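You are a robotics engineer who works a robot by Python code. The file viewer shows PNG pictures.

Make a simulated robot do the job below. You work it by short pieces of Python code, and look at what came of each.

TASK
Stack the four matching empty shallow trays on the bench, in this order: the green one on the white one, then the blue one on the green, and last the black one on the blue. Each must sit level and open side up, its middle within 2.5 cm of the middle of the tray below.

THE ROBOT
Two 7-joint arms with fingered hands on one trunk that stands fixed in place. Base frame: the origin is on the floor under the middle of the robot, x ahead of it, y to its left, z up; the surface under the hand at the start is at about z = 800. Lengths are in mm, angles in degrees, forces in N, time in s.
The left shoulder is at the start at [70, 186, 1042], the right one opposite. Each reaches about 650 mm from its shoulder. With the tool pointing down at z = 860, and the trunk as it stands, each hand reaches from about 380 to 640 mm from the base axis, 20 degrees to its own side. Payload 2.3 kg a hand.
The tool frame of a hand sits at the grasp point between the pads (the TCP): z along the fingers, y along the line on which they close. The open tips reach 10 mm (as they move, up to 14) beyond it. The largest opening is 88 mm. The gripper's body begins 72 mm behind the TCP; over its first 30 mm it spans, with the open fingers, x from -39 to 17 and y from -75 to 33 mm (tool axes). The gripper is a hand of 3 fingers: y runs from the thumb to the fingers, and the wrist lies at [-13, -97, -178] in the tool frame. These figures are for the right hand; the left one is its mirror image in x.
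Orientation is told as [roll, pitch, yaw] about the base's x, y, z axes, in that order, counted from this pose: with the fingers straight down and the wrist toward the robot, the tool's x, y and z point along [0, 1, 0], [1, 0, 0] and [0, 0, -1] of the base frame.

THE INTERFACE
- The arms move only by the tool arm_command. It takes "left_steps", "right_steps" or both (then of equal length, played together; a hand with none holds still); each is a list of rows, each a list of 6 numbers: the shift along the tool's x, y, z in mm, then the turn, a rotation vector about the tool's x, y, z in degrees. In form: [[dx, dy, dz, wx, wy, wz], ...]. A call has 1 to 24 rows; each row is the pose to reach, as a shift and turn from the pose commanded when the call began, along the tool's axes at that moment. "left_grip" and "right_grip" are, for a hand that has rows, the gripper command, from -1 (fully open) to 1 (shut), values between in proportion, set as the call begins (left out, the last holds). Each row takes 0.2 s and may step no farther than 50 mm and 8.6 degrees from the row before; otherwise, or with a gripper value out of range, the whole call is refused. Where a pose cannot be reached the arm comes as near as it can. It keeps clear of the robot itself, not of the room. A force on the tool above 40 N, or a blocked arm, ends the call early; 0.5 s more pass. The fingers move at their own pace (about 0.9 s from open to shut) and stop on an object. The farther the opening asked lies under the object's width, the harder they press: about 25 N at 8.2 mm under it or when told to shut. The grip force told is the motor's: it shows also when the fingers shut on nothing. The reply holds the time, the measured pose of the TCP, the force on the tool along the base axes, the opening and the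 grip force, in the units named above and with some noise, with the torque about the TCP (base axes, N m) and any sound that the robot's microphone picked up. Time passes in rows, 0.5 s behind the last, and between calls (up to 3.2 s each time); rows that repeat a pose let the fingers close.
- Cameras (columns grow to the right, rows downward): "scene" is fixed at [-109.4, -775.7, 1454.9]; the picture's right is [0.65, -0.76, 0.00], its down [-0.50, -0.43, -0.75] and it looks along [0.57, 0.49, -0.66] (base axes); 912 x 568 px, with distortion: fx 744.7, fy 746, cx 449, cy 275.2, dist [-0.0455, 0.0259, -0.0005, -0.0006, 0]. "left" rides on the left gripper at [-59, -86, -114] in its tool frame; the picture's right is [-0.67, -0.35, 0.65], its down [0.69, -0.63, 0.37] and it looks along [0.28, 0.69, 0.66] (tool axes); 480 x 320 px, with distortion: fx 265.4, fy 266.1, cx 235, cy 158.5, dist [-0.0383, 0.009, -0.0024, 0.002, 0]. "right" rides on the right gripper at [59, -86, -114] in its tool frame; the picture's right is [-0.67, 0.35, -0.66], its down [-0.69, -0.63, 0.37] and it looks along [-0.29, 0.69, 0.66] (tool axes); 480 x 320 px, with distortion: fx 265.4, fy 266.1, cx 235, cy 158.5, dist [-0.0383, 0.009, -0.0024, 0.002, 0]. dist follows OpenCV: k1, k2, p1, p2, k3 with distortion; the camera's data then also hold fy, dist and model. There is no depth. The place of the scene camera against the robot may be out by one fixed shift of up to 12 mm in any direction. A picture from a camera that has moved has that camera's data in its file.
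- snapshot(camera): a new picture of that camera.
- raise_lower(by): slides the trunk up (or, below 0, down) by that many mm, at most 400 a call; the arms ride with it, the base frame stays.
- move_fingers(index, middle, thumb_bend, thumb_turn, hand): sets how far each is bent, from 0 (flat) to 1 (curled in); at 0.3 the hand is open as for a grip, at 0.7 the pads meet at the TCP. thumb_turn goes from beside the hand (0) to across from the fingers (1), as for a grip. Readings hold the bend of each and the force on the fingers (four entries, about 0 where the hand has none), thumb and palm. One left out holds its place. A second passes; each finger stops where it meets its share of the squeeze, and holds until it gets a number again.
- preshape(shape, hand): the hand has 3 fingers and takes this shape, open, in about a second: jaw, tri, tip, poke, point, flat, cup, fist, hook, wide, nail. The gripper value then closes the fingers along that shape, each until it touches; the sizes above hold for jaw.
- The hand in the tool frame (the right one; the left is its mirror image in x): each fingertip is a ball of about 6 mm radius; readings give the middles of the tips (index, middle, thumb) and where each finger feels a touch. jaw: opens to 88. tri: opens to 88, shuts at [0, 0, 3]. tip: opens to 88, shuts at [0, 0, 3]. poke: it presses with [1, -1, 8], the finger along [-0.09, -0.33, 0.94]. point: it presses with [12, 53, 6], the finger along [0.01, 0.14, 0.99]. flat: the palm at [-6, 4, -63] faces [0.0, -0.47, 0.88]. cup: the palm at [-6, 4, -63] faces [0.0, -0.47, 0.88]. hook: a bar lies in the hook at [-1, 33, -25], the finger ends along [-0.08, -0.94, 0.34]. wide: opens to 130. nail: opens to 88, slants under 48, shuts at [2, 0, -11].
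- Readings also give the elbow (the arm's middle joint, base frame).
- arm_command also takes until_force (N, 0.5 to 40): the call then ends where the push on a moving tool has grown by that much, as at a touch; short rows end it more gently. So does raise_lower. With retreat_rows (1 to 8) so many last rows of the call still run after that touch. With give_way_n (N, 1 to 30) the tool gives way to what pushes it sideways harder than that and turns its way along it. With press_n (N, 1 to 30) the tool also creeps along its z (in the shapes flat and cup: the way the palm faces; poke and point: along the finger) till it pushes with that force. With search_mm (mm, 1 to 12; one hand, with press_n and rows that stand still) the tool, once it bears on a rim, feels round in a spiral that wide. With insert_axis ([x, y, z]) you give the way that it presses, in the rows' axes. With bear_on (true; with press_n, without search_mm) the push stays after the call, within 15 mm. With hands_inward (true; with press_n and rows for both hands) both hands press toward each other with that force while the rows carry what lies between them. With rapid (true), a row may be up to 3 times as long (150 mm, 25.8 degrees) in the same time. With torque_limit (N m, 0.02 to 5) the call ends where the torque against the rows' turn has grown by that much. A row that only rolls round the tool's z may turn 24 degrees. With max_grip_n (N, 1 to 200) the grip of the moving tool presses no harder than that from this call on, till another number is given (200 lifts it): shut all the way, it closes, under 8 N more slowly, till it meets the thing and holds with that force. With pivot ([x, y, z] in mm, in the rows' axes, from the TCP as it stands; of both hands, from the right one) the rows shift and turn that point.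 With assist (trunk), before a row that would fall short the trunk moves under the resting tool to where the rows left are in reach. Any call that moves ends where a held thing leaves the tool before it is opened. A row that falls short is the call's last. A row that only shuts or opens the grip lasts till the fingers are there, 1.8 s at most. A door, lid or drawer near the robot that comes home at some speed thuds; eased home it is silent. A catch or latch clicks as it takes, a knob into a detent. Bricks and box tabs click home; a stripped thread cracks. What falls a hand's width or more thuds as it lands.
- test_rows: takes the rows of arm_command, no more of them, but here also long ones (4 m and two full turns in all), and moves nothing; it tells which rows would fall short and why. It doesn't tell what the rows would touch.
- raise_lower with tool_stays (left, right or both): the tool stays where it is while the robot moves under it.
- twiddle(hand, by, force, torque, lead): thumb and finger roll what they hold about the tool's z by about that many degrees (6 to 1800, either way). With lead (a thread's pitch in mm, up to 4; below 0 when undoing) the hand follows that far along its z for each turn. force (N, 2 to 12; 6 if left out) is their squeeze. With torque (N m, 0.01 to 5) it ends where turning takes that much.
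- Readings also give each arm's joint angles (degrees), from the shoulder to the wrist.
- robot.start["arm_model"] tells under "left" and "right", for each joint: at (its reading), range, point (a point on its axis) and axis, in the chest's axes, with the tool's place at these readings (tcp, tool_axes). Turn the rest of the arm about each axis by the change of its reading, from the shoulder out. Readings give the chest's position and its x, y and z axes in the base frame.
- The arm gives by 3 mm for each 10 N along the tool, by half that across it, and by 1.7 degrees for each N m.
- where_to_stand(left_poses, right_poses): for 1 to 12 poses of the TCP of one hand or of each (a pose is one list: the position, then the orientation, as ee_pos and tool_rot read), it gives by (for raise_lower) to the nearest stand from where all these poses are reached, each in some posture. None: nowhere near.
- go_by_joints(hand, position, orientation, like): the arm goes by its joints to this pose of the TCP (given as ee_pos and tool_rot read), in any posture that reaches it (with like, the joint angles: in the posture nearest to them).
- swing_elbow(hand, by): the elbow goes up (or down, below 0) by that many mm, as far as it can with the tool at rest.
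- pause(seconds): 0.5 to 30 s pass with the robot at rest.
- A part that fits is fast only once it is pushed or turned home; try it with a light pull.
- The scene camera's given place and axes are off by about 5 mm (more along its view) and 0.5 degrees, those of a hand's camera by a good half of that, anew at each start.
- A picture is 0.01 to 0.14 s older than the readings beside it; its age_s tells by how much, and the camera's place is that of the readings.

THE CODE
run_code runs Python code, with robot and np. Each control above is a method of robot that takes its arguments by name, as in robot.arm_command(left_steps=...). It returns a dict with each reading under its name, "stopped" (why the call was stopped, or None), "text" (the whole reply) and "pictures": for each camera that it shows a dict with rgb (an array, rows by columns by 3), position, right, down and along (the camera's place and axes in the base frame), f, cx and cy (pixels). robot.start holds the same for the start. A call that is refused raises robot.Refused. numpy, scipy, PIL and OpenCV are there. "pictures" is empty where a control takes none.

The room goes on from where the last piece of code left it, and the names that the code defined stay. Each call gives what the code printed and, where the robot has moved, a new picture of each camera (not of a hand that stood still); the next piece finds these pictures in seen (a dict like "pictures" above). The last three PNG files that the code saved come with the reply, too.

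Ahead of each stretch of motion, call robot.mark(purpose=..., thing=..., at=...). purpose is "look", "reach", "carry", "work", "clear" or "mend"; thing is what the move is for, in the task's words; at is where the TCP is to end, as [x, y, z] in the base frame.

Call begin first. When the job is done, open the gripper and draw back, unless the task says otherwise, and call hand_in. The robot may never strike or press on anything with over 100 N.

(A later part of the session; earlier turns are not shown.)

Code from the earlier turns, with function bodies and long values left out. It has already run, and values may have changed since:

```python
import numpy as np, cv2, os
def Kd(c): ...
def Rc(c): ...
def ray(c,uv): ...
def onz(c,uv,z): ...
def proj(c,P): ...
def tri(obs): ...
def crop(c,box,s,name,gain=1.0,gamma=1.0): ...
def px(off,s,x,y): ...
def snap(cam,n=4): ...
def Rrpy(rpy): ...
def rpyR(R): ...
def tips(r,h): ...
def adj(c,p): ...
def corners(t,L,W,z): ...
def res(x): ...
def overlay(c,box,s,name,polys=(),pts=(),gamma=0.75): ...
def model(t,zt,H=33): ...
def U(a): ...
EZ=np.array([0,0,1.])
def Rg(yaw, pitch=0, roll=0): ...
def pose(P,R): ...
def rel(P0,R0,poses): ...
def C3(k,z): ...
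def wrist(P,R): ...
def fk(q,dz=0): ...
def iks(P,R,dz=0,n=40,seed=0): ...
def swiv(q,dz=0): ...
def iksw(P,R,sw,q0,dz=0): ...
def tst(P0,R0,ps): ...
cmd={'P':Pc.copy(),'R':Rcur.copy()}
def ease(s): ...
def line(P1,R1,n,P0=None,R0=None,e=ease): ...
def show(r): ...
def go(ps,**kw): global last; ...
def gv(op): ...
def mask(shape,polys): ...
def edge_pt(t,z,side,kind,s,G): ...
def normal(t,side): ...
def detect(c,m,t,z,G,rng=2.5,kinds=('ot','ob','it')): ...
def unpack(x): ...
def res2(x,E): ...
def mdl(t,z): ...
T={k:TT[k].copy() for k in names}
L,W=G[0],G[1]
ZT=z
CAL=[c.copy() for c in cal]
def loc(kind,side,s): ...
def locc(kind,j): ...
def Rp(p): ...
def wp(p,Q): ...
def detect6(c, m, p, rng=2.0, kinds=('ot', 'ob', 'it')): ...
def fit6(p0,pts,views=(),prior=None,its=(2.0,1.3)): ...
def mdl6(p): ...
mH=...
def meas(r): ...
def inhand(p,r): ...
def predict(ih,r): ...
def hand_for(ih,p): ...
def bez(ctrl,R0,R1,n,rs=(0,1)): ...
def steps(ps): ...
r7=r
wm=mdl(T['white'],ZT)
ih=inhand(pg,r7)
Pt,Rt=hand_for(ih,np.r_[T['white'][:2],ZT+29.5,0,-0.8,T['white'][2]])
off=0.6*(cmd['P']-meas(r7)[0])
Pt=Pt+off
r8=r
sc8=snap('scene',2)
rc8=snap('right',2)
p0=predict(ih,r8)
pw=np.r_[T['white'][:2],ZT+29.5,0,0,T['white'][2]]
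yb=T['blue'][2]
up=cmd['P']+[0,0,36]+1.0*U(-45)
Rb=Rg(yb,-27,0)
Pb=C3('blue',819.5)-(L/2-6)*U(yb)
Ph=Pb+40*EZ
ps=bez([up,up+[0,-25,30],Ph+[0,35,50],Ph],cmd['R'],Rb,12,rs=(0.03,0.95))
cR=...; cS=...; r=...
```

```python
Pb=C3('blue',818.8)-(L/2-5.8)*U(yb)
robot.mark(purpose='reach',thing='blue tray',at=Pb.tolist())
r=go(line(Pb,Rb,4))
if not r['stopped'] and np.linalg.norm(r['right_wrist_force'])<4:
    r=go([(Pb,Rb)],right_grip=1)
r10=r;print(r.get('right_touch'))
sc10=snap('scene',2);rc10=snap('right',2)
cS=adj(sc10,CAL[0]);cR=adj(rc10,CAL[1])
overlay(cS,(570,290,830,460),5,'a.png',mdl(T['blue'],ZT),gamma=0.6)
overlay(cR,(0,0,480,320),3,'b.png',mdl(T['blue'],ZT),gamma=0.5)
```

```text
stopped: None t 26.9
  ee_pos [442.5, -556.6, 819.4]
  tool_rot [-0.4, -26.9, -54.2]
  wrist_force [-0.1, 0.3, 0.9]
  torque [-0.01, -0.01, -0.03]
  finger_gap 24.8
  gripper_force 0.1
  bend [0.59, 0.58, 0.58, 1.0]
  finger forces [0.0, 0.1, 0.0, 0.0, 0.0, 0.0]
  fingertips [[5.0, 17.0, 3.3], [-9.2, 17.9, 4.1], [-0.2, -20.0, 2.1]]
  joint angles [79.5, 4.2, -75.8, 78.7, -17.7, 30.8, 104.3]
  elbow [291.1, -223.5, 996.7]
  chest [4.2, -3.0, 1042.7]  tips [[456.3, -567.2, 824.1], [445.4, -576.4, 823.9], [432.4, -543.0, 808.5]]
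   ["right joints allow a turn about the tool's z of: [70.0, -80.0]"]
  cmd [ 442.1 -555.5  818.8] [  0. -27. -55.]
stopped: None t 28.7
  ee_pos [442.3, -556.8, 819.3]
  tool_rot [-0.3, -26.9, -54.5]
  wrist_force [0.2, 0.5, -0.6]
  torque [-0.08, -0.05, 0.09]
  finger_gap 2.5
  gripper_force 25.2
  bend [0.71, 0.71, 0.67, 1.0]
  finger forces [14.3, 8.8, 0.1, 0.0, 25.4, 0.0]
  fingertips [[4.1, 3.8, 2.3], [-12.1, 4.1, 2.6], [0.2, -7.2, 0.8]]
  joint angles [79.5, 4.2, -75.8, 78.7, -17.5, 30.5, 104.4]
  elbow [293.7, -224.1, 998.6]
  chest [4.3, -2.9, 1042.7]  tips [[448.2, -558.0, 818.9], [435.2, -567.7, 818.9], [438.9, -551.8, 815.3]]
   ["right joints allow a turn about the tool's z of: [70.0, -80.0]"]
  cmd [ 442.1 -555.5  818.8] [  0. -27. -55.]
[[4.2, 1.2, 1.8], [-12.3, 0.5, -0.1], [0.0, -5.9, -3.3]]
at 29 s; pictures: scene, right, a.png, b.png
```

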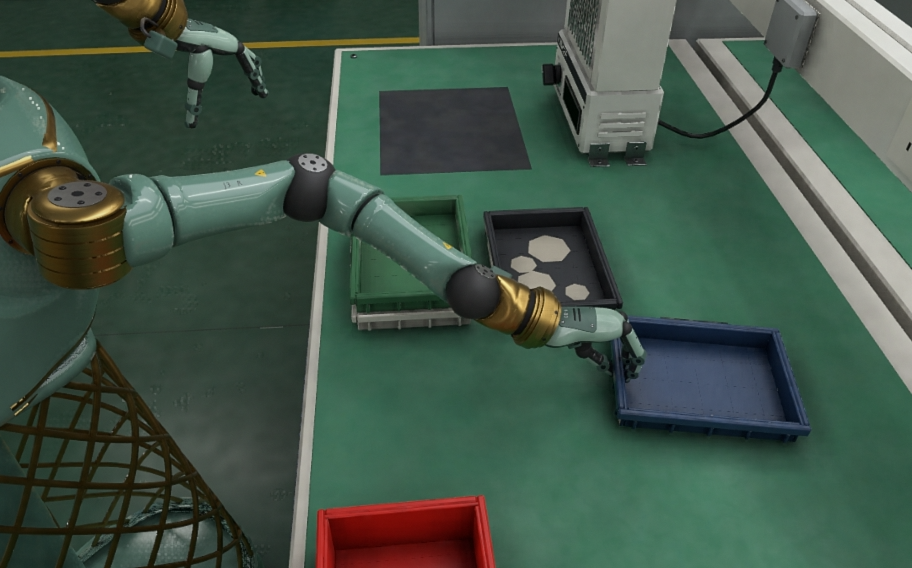

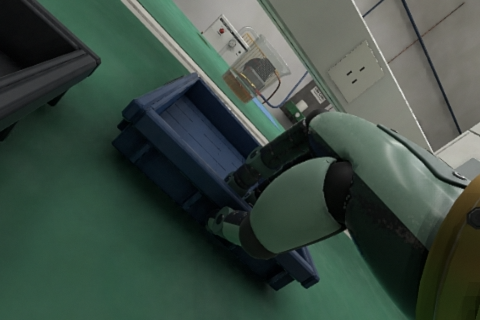

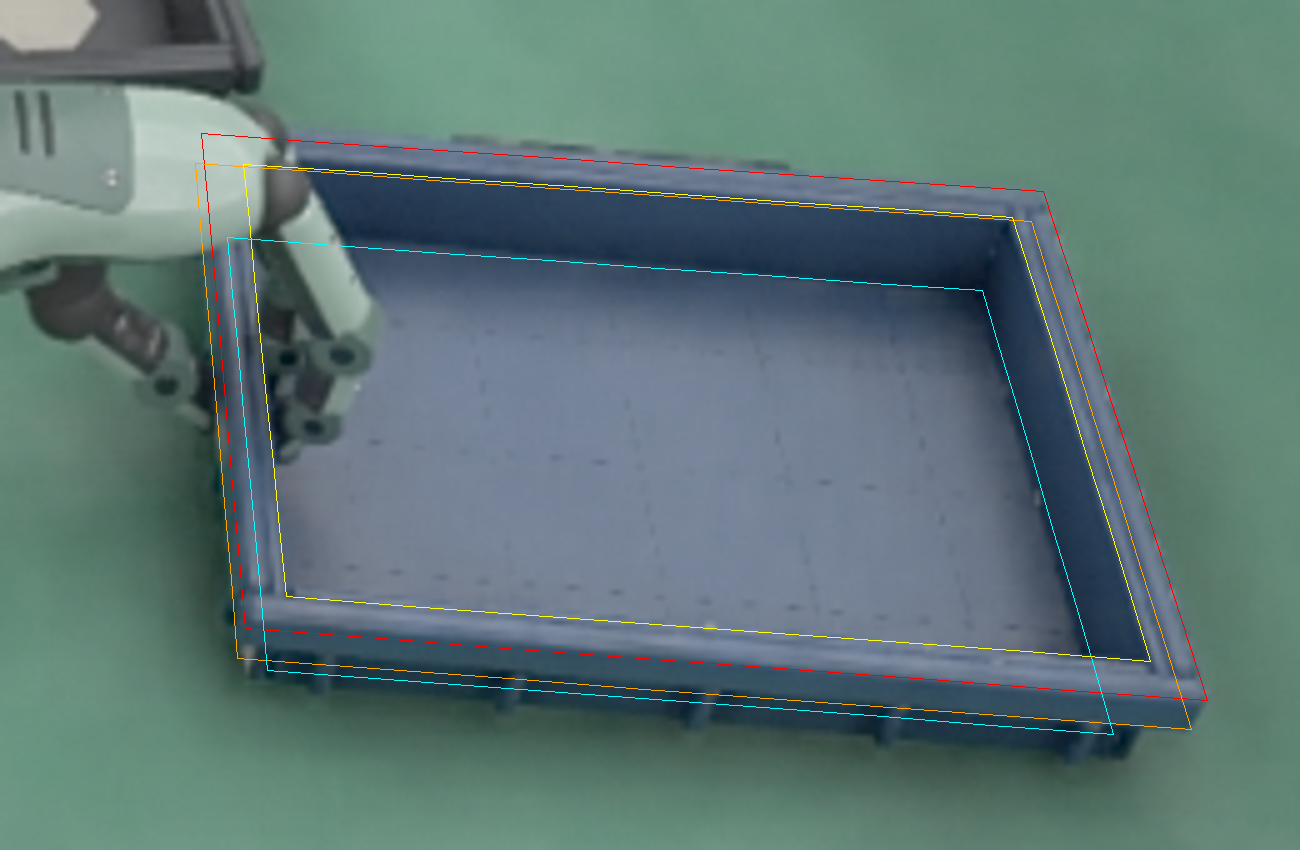

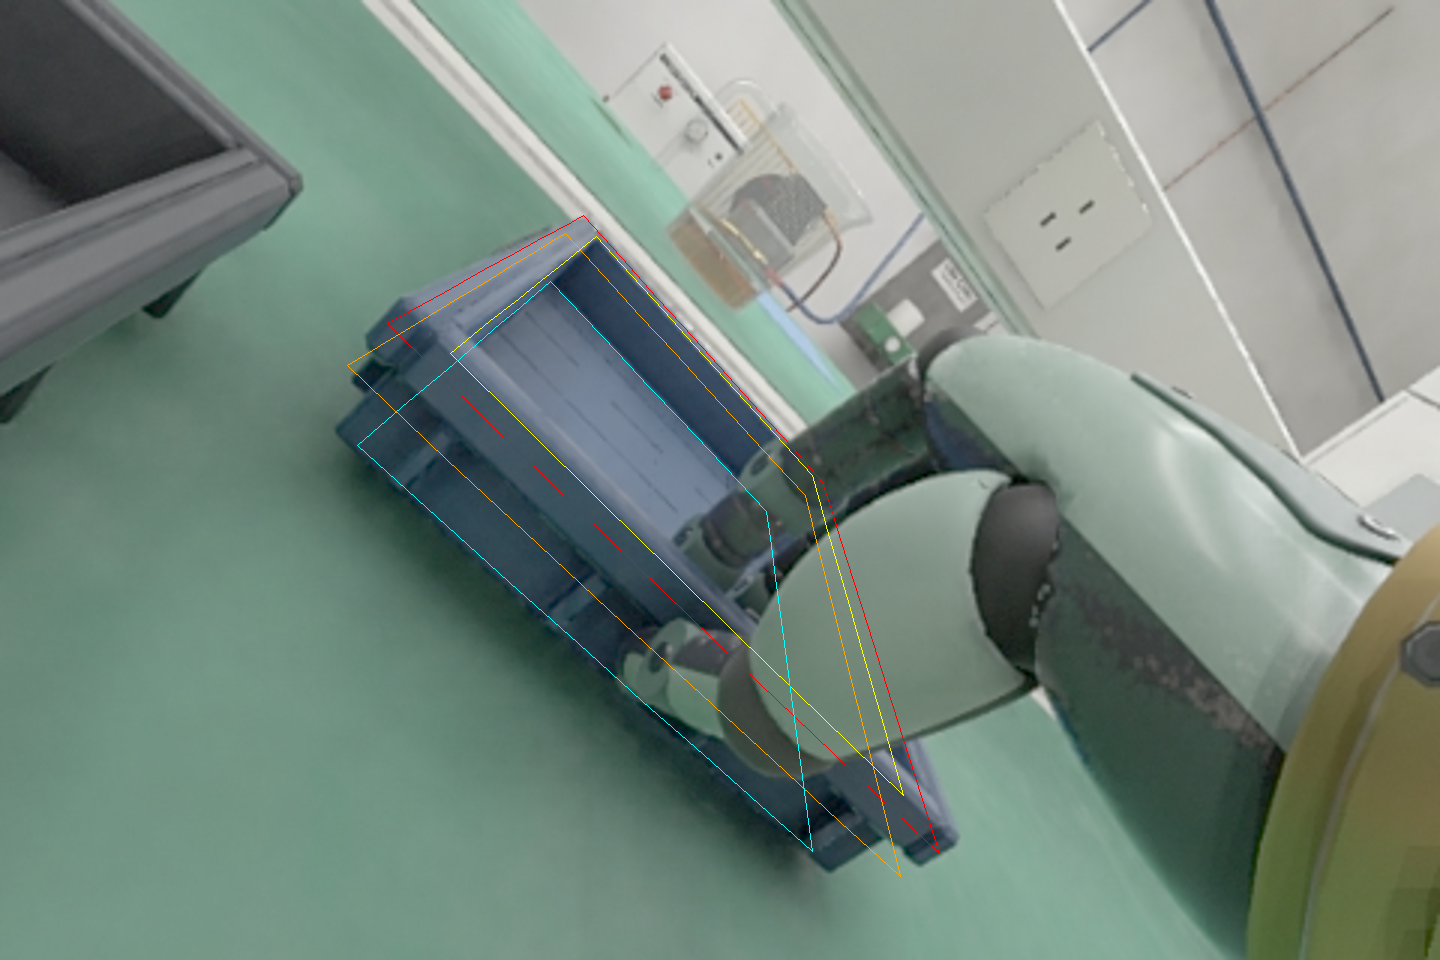

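```python
ih=inhand(np.r_[T['blue'][:2],ZT+2,0,1.2,yb],r10)
P1=cmd['P']+[0,0,35]
robot.mark(purpose='carry',thing='blue tray',at=P1.tolist())
r=go(line(P1,cmd['R'],6));r11=r;print(r.get('right_touch'))
sc11=snap('scene',2);rc11=snap('right',2)
cS=adj(sc11,CAL[0]);cR=adj(rc11,CAL[1])
p0=predict(ih,r11);print(p0)
overlay(cS,(570,270,850,460),5,'a.png',mdl6(p0),gamma=0.6)
overlay(cR,(0,0,480,320),3,'b.png',mdl6(p0),gamma=0.5)
```

```text
stopped: None t 30.3
  ee_pos [442.9, -555.0, 853.7]
  tool_rot [-0.4, -26.8, -54.5]
  wrist_force [-0.1, 0.6, -2.0]
  torque [0.11, 0.11, -0.01]
  finger_gap 3.4
  gripper_force 24.5
  bend [0.71, 0.7, 0.67, 1.0]
  finger forces [16.6, 8.9, 0.0, 0.0, 26.5, 0.1]
  fingertips [[4.1, 3.8, 2.3], [-7.1, 5.4, 2.7], [-0.8, -6.2, 0.5]]
  joint angles [87.4, 3.2, -75.5, 83.1, -24.9, 31.8, 104.2]
  elbow [297.2, -221.6, 1026.9]
  chest [4.5, -3.3, 1042.6]  tips [[448.8, -556.2, 853.3], [440.6, -564.0, 853.8], [439.2, -551.1, 850.5]]
   ["right joints allow a turn about the tool's z of: [70.0, -80.0]"]
  cmd [ 442.1 -555.5  853.8] [  0. -27. -55.]
[[4.9, 3.7, -0.9], [-7.5, 2.2, 0.6], [-1.5, -4.3, 0.9]]
[ 496.1 -629.9  865.7   -0.1    1.3  -55. ]
at 30 s; pictures: scene, right, a.png, b.png
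```

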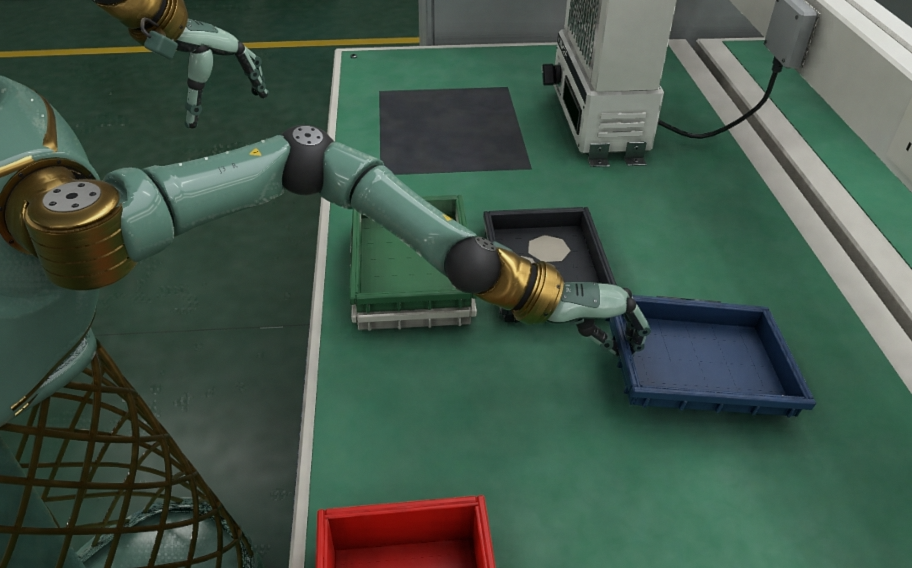

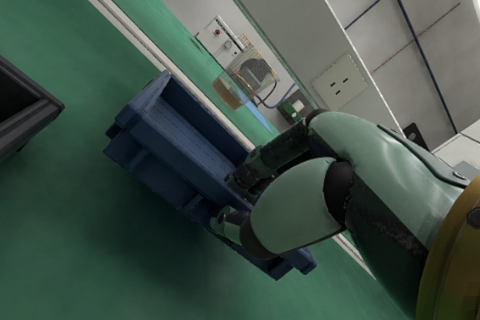

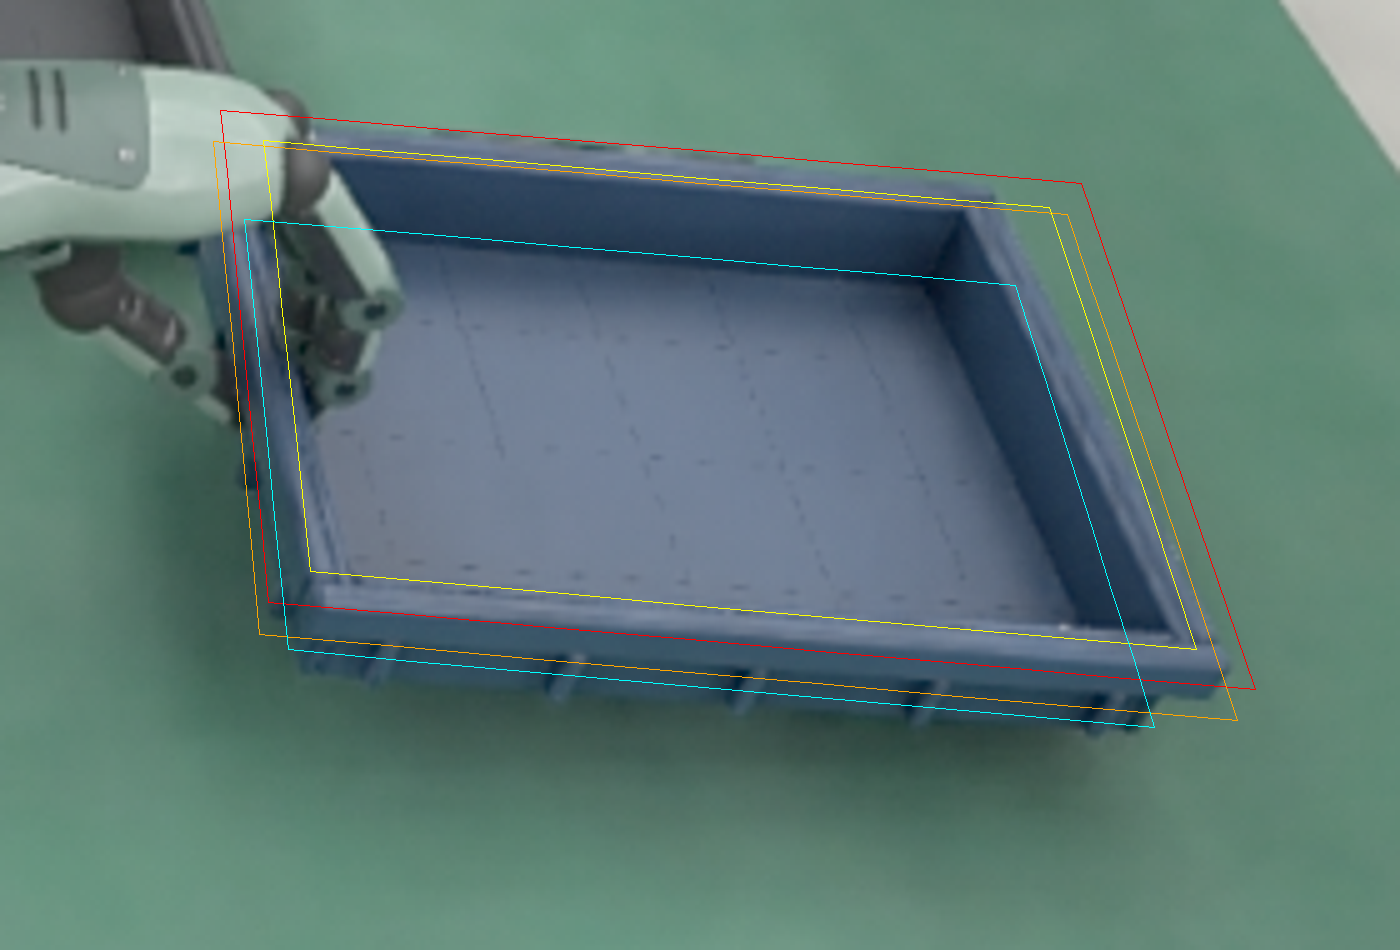

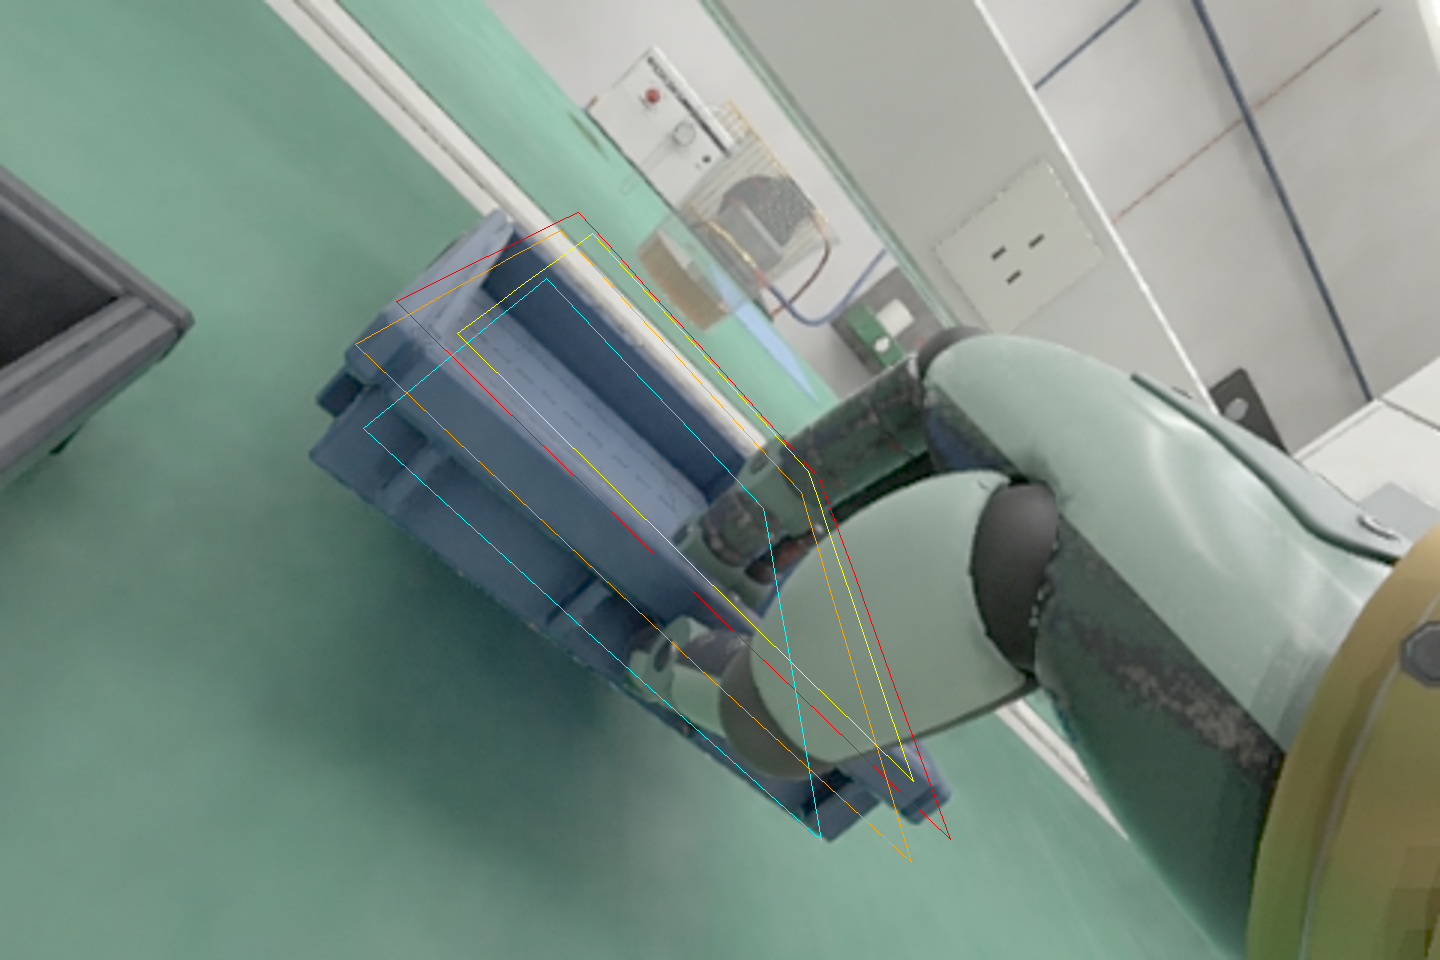

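```python
o=(570,270)
pts=[(cS,locc('ot',0),px(o,5,992,188)),(cS,locc('ot',1),px(o,5,1232,660)),(cS,locc('ot',2),px(o,5,305,598)),(cS,locc('it',0),px(o,5,962,210)),(cS,locc('fl',0),px(o,5,926,285)),(cS,locc('it',1),px(o,5,1178,638)),
(cR,locc('ot',0),px((0,0),3,500,210)),(cR,locc('ot',3),px((0,0),3,378,318)),(cR,locc('ot',2),px((0,0),3,952,795)),(cR,locc('it',0),px((0,0),3,512,235)),(cR,locc('ob',3),px((0,0),3,341,352)),(cR,locc('ob',2),px((0,0),3,915,826))]
mS=mask((568,912),[[(570,270),(645,270),(655,360),(570,360)]])
pb_=fit6(p0,pts,[(cS,mS),(cR,mH)],its=(1.5,1.2))
print('tips in tray frame',(tips(r11,'right')-pb_[:3])@Rp(pb_))
print('bottom',wp(pb_,corners([0,0,0],L-11,W-11,-29.5)))
overlay(cS,(570,270,850,460),5,'a.png',mdl6(pb_),gamma=0.6)
overlay(cR,(0,0,480,320),3,'b.png',mdl6(pb_),gamma=0.5)
ih=inhand(pb_,r11)
Pt,Rt=hand_for(ih,np.r_[T['white'][:2],ZT+60+30,0,0,T['white'][2]]);print(Pt,rpyR(Rt))
```

```text
pts fit [ 504.2 -623.6  856.8   -1.3    7.5  -49. ]
edge fit [ 503.9 -624.1  856.3   -1.2    7.4  -48.8] [89, 49] rms 0.69
tips in tray frame [[-86.2   3.5 -14.2]
 [-85.9  -7.8 -14. ]
 [-96.   -0.3 -18.5]]
bottom [[ 613.2 -646.1  813.5]
 [ 510.6 -736.4  816.5]
 [ 388.7 -597.2  840.6]
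 [ 491.3 -506.9  837.7]]
[ 357.1 -323.7  904.9] [  2.  -34.1  38.2]
at 30 s; pictures: a.png, b.png
```

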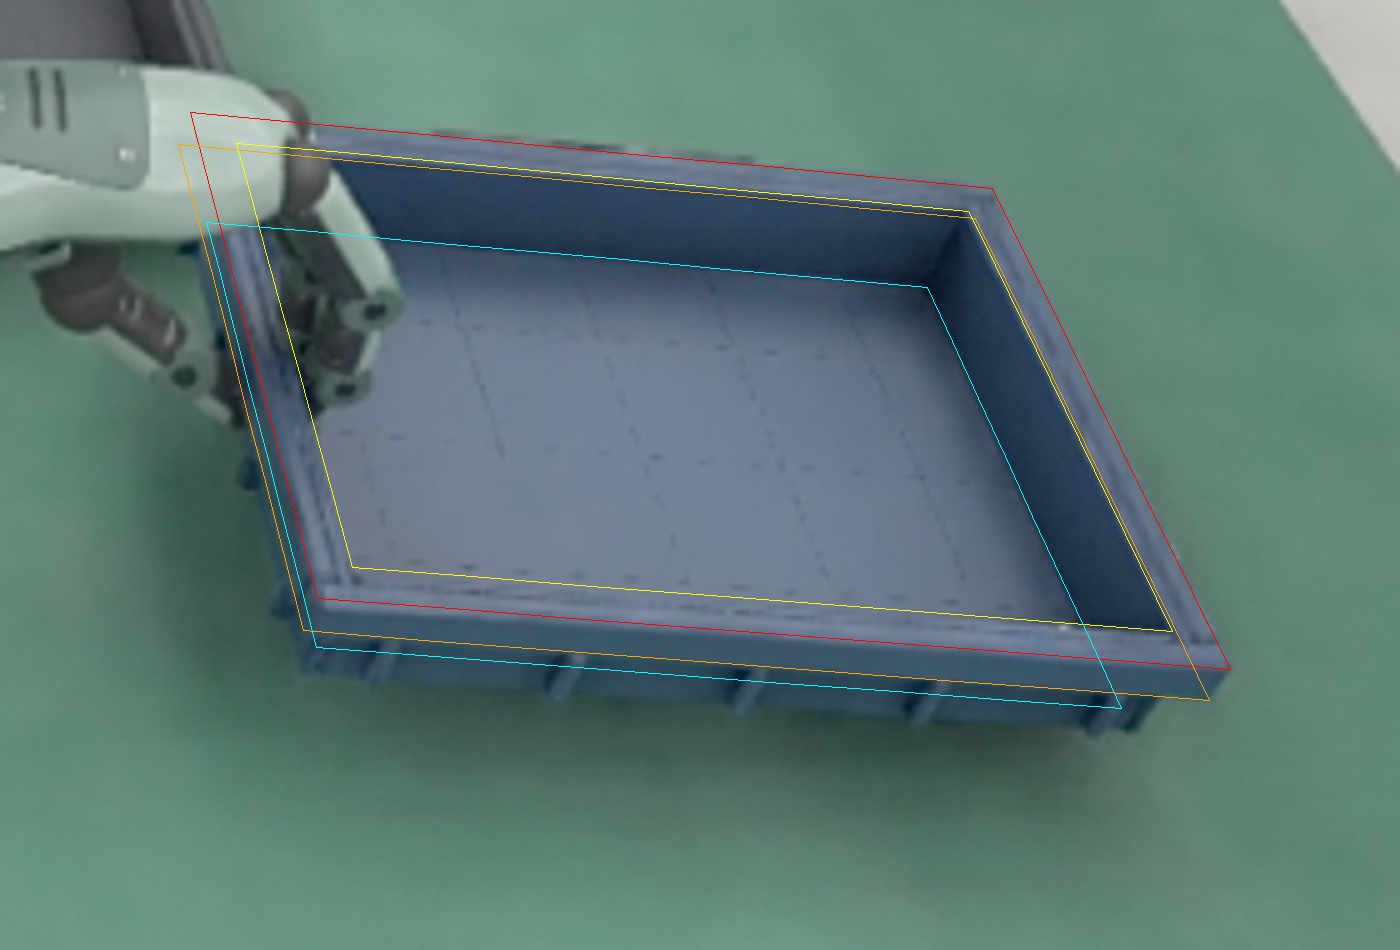

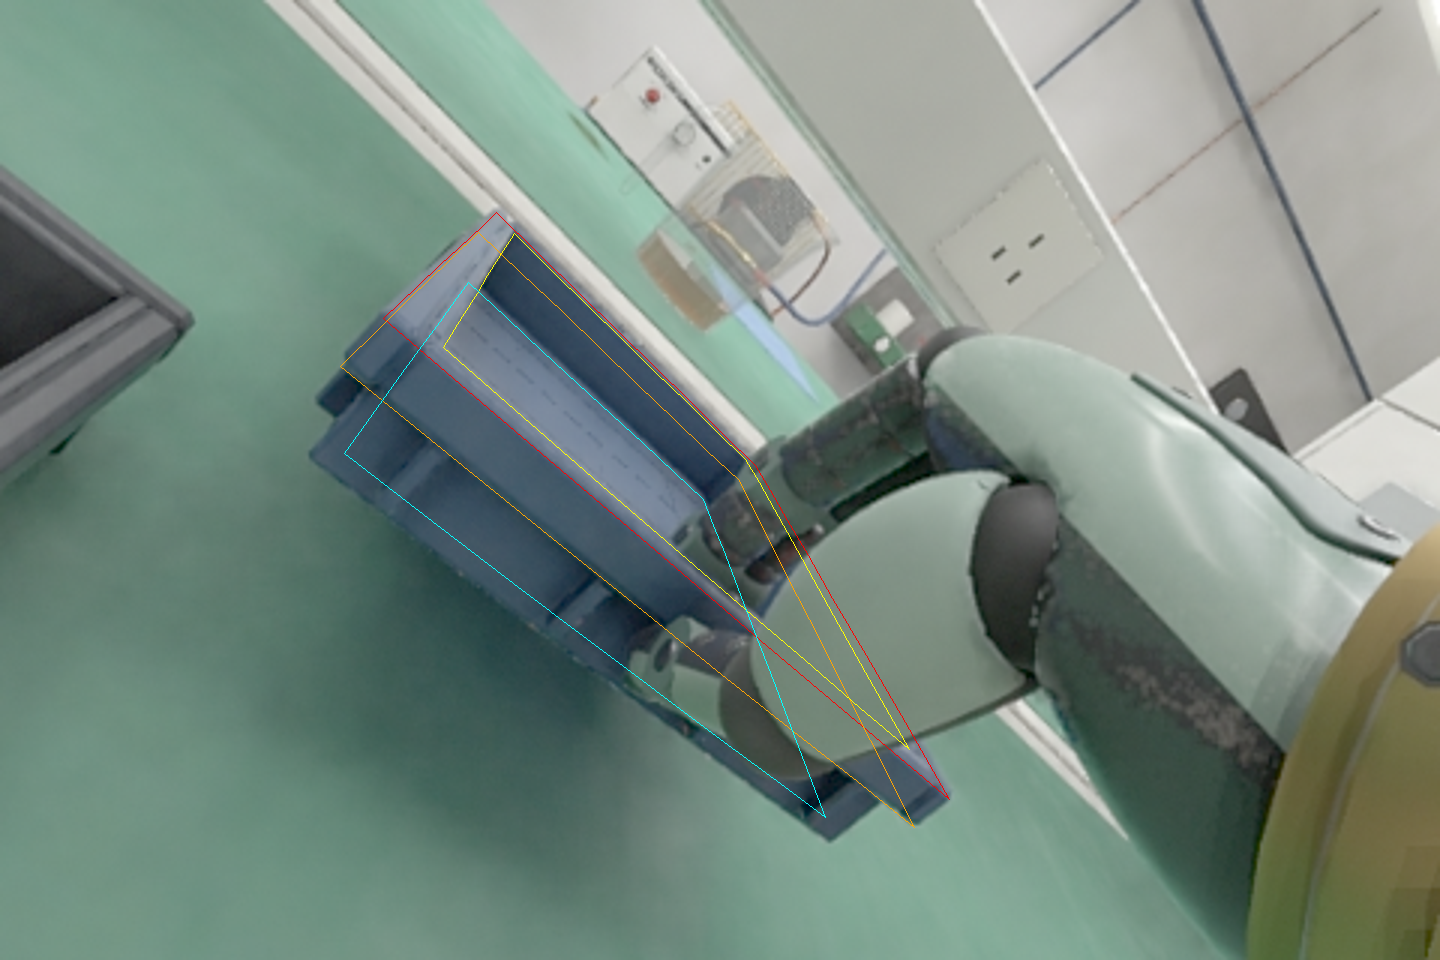

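```python
def clearance(ps,ih,obs):
    gx,gy=np.meshgrid(np.linspace(-L/2,L/2,21),np.linspace(-W/2,W/2,15));Q=np.c_[gx.ravel(),gy.ravel(),np.full(gx.size,-29.5)];out=[]
    for P,R in ps:
        Wd=P+R@ih[0]+Q@(R@ih[1]).T;m=Wd[:,2].min()-800
        for t,zt in obs:
            d=(Wd[:,:2]-t[:2]);u=d@U(t[2])[:2];v=d@U(t[2]+90)[:2];ins=(abs(u)<L/2+12)&(abs(v)<W/2+12)
            if ins.any(): m=min(m,Wd[ins,2].min()-zt)
        out.append(round(float(m)))
    return out
print('machine feet',onz(cS,[(590,166),(645,166)],800))
Pt,Rt=hand_for(ih,np.r_[T['white'][:2],ZT+60+30,0,0,T['white'][2]])
ps=bez([cmd['P'],cmd['P']+[0,10,105],Pt+[15,-80,45],Pt],cmd['R'],Rt,20,rs=(0.04,0.98))
cl_=clearance(ps,ih,[(T['black'],ZT),(T['white'],ZT+30)]);tt=tst(cmd['P'],cmd['R'],ps+[(Pt-32*EZ,Rt)])
print(steps(ps),cl_,tt)
if min(cl_[3:])>=25 and tt.startswith('every'):
    robot.mark(purpose='carry',thing='blue tray',at=Pt.tolist())
    r=go(ps);r12=r
    sc12=snap('scene',2);rc12=snap('right',2);lc12=snap('left',2)
    cS=adj(sc12,CAL[0]);cR=adj(rc12,CAL[1]);cL=adj(lc12,CAL[2])
    p0=predict(ih,r12);print(p0)
    gm=[(mdl6(pw)[0][0],'magenta')]
    overlay(cS,(320,130,520,345),5,'a.png',mdl6(p0)+gm,gamma=0.6)
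    overlay(cR,(0,0,480,320),3,'b.png',mdl6(p0)+gm,gamma=0.5)
    overlay(cL,(280,0,480,180),6,'c.png',mdl6(p0)+gm,gamma=0.6)
```

```text
machine feet [[ 801.6 -292.1  800. ]
 [ 859.8 -358.5  800. ]]
[21.   7.1] [19, 27, 38, 50, 48, 58, 67, 72, 76, 63, 61, 58, 53, 50, 46, 43, 39, 36, 33, 30] every row is in reach
stopped: None t 34.7
  ee_pos [356.4, -324.4, 905.1]
  tool_rot [1.7, -33.6, 38.6]
  wrist_force [-0.3, -0.5, -0.5]
  torque [-0.08, 0.11, 0.01]
  finger_gap 3.2
  gripper_force 25.0
  bend [0.71, 0.71, 0.67, 1.0]
  finger forces [16.1, 8.6, 0.0, 0.1, 27.2, 0.0]
  fingertips [[4.1, 3.8, 2.3], [-9.4, 2.8, 2.8], [0.3, -5.4, 0.6]]
  joint angles [120.5, 20.7, -61.0, 104.8, -82.4, 111.4, 26.2]
  elbow [257.6, -285.0, 1136.4]
  chest [3.7, -3.1, 1042.9]  tips [[357.2, -318.4, 905.4], [365.4, -329.2, 904.1], [352.9, -326.8, 901.6]]
   ["right joints allow a turn about the tool's z of: [120.0, -170.0]"]
  cmd [ 357.1 -323.7  904.9] [  2.  -34.1  38.2]
[ 420.3 -259.3  918.9   -0.2    0.5   45.4]
at 35 s; pictures: scene, right, a.png, b.png, c.png
```

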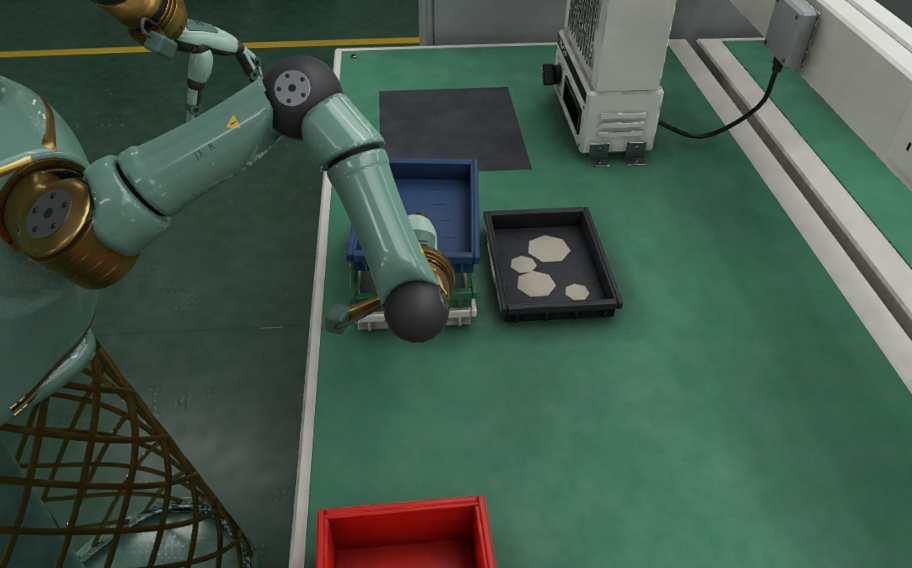

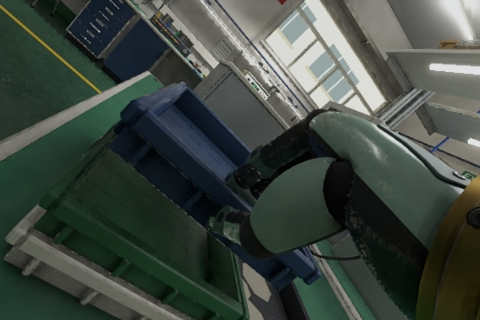

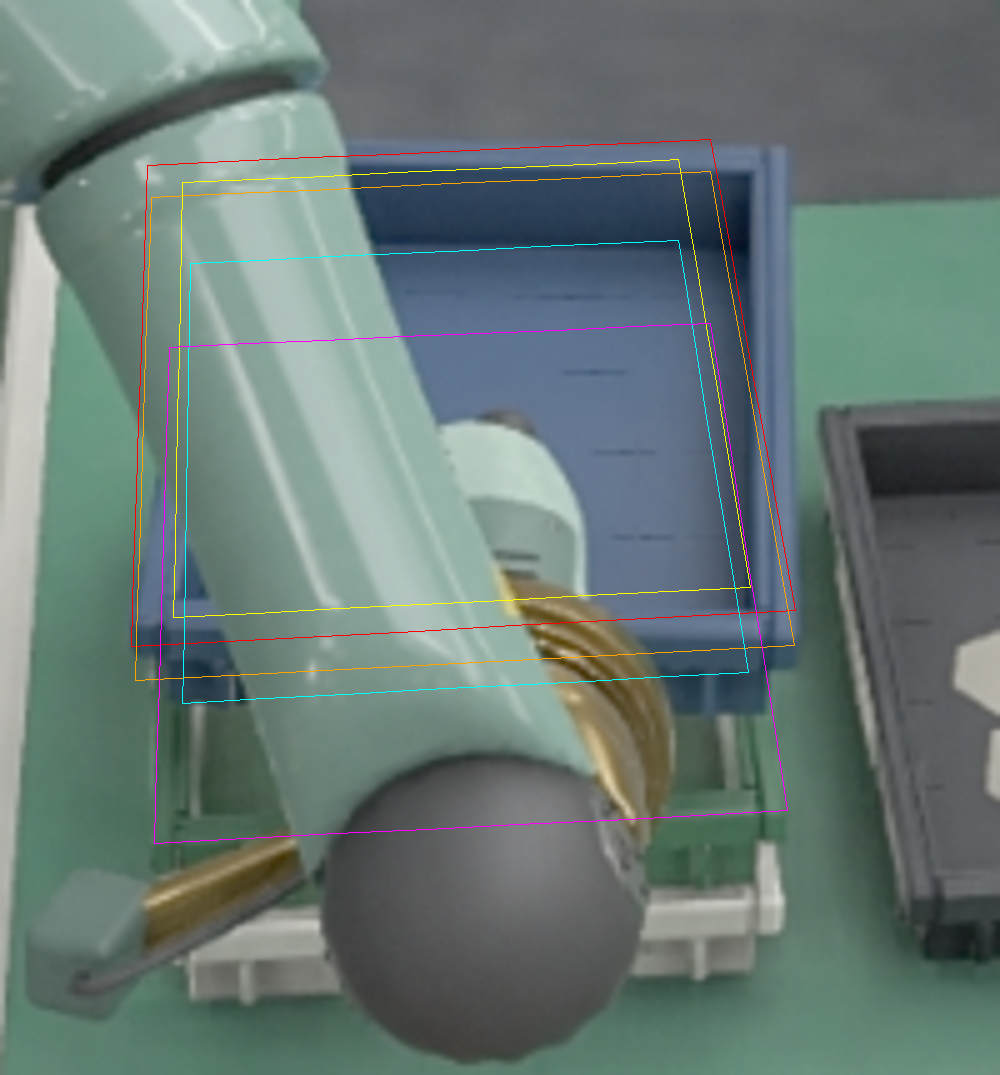

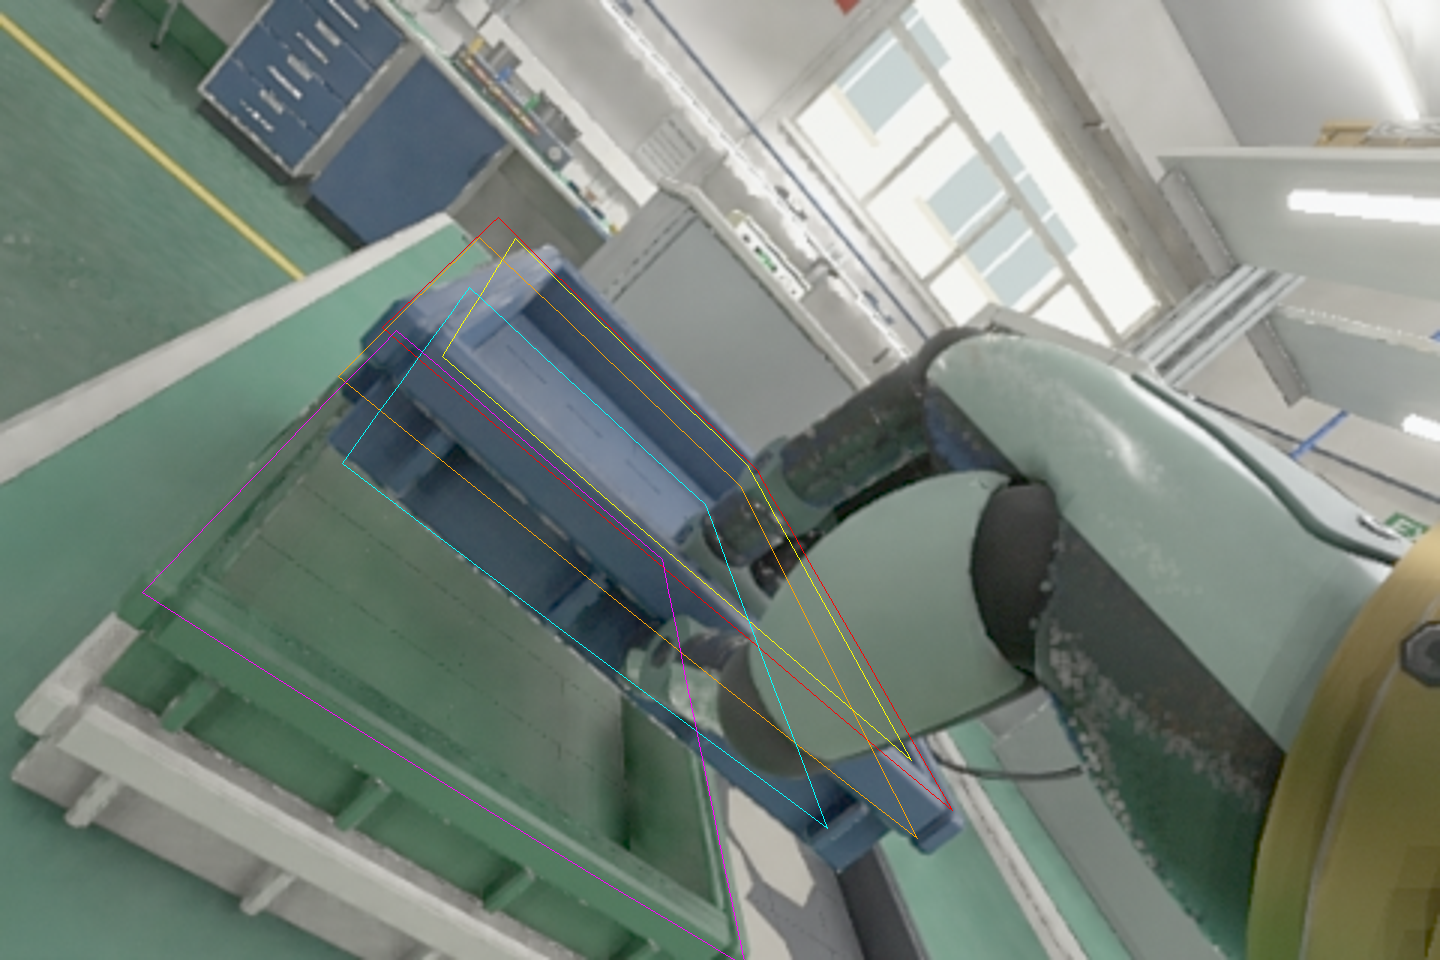

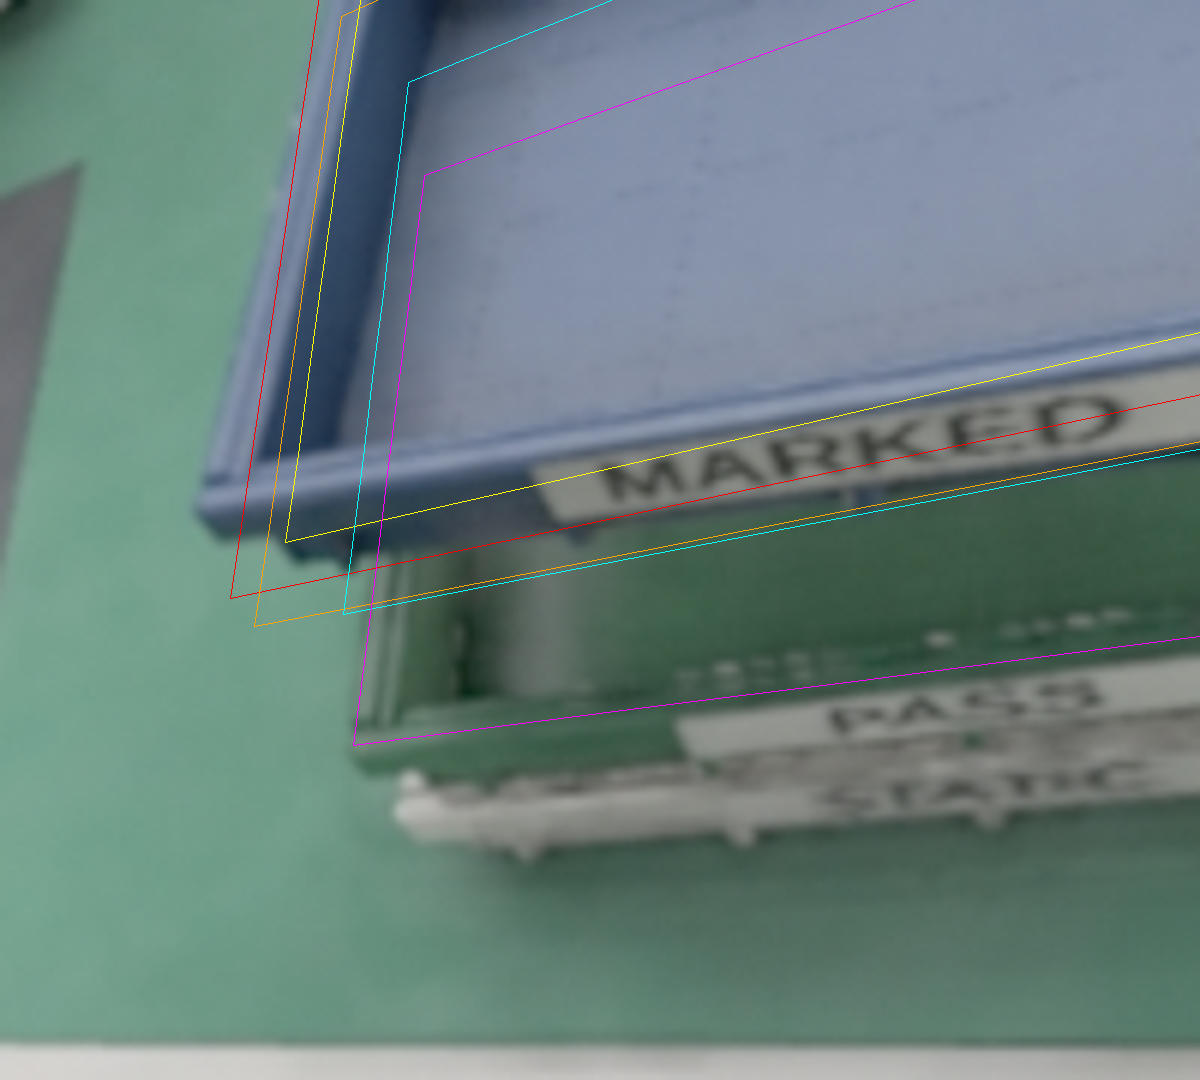

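```python
o=(320,130)
pts=[(cS,locc('ot',1),px(o,5,790,148)),(cS,locc('ot',2),px(o,5,797,638)),(cS,locc('ot',3),px(o,5,130,625)),(cS,locc('it',1),px(o,5,752,172)),(cS,locc('fl',1),px(o,5,748,250)),
(cR,locc('ot',0),px((0,0),3,550,243)),(cR,locc('ot',3),px((0,0),3,398,300)),(cR,locc('ot',2),px((0,0),3,965,822)),(cR,locc('ob',3),px((0,0),3,358,342)),(cR,locc('ob',2),px((0,0),3,928,856)),(cR,locc('it',0),px((0,0),3,560,270)),
(cL,locc('ot',0),px((280,0),6,194,505)),(cL,locc('it',0),px((280,0),6,258,462))]
mS=mask((568,912),[[(320,130),(392,130),(412,210),(440,212),(460,275),(455,345),(385,345),(352,230),(320,170)]])
m0=mask((320,480),[])
pb_=fit6(p0,pts,[(cS,mS),(cR,mH),(cL,m0)],its=(1.5,1.2))
print('tips in tray frame',(tips(r12,'right')-pb_[:3])@Rp(pb_))
overlay(cS,(320,130,520,345),5,'a.png',mdl6(pb_)+gm,gamma=0.6)
overlay(cR,(0,60,360,320),4,'b.png',mdl6(pb_)+mdl6(pw)[:3]+mdl(T['white'],ZT)[:2],gamma=0.5)
overlay(cL,(280,0,480,180),6,'c.png',mdl6(pb_)+gm+mdl(T['white'],ZT)[:1],gamma=0.6)
ih=inhand(pb_,r12)
Pt,Rt=hand_for(ih,np.r_[T['white'][:2],ZT+60,0,0,T['white'][2]]);print(Pt,rpyR(Rt),tst(cmd['P'],cmd['R'],line(Pt,Rt,5))[:200])
```

```text
pts fit [ 427.  -265.2  920.9    0.4    0.3   39.3]
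edge fit [ 427.  -265.6  921.3    0.7    0.2   39.6] [54, 55, 33] rms 0.67
tips in tray frame [[-87.3   3.5 -16.2]
 [-87.9  -9.9 -17.3]
 [-95.9  -0.2 -20. ]]
[ 356.9 -324.5  873. ] [  0.8 -33.8  44.7] every row is in reach
at 35 s; pictures: scene, a.png, b.png, c.png
```

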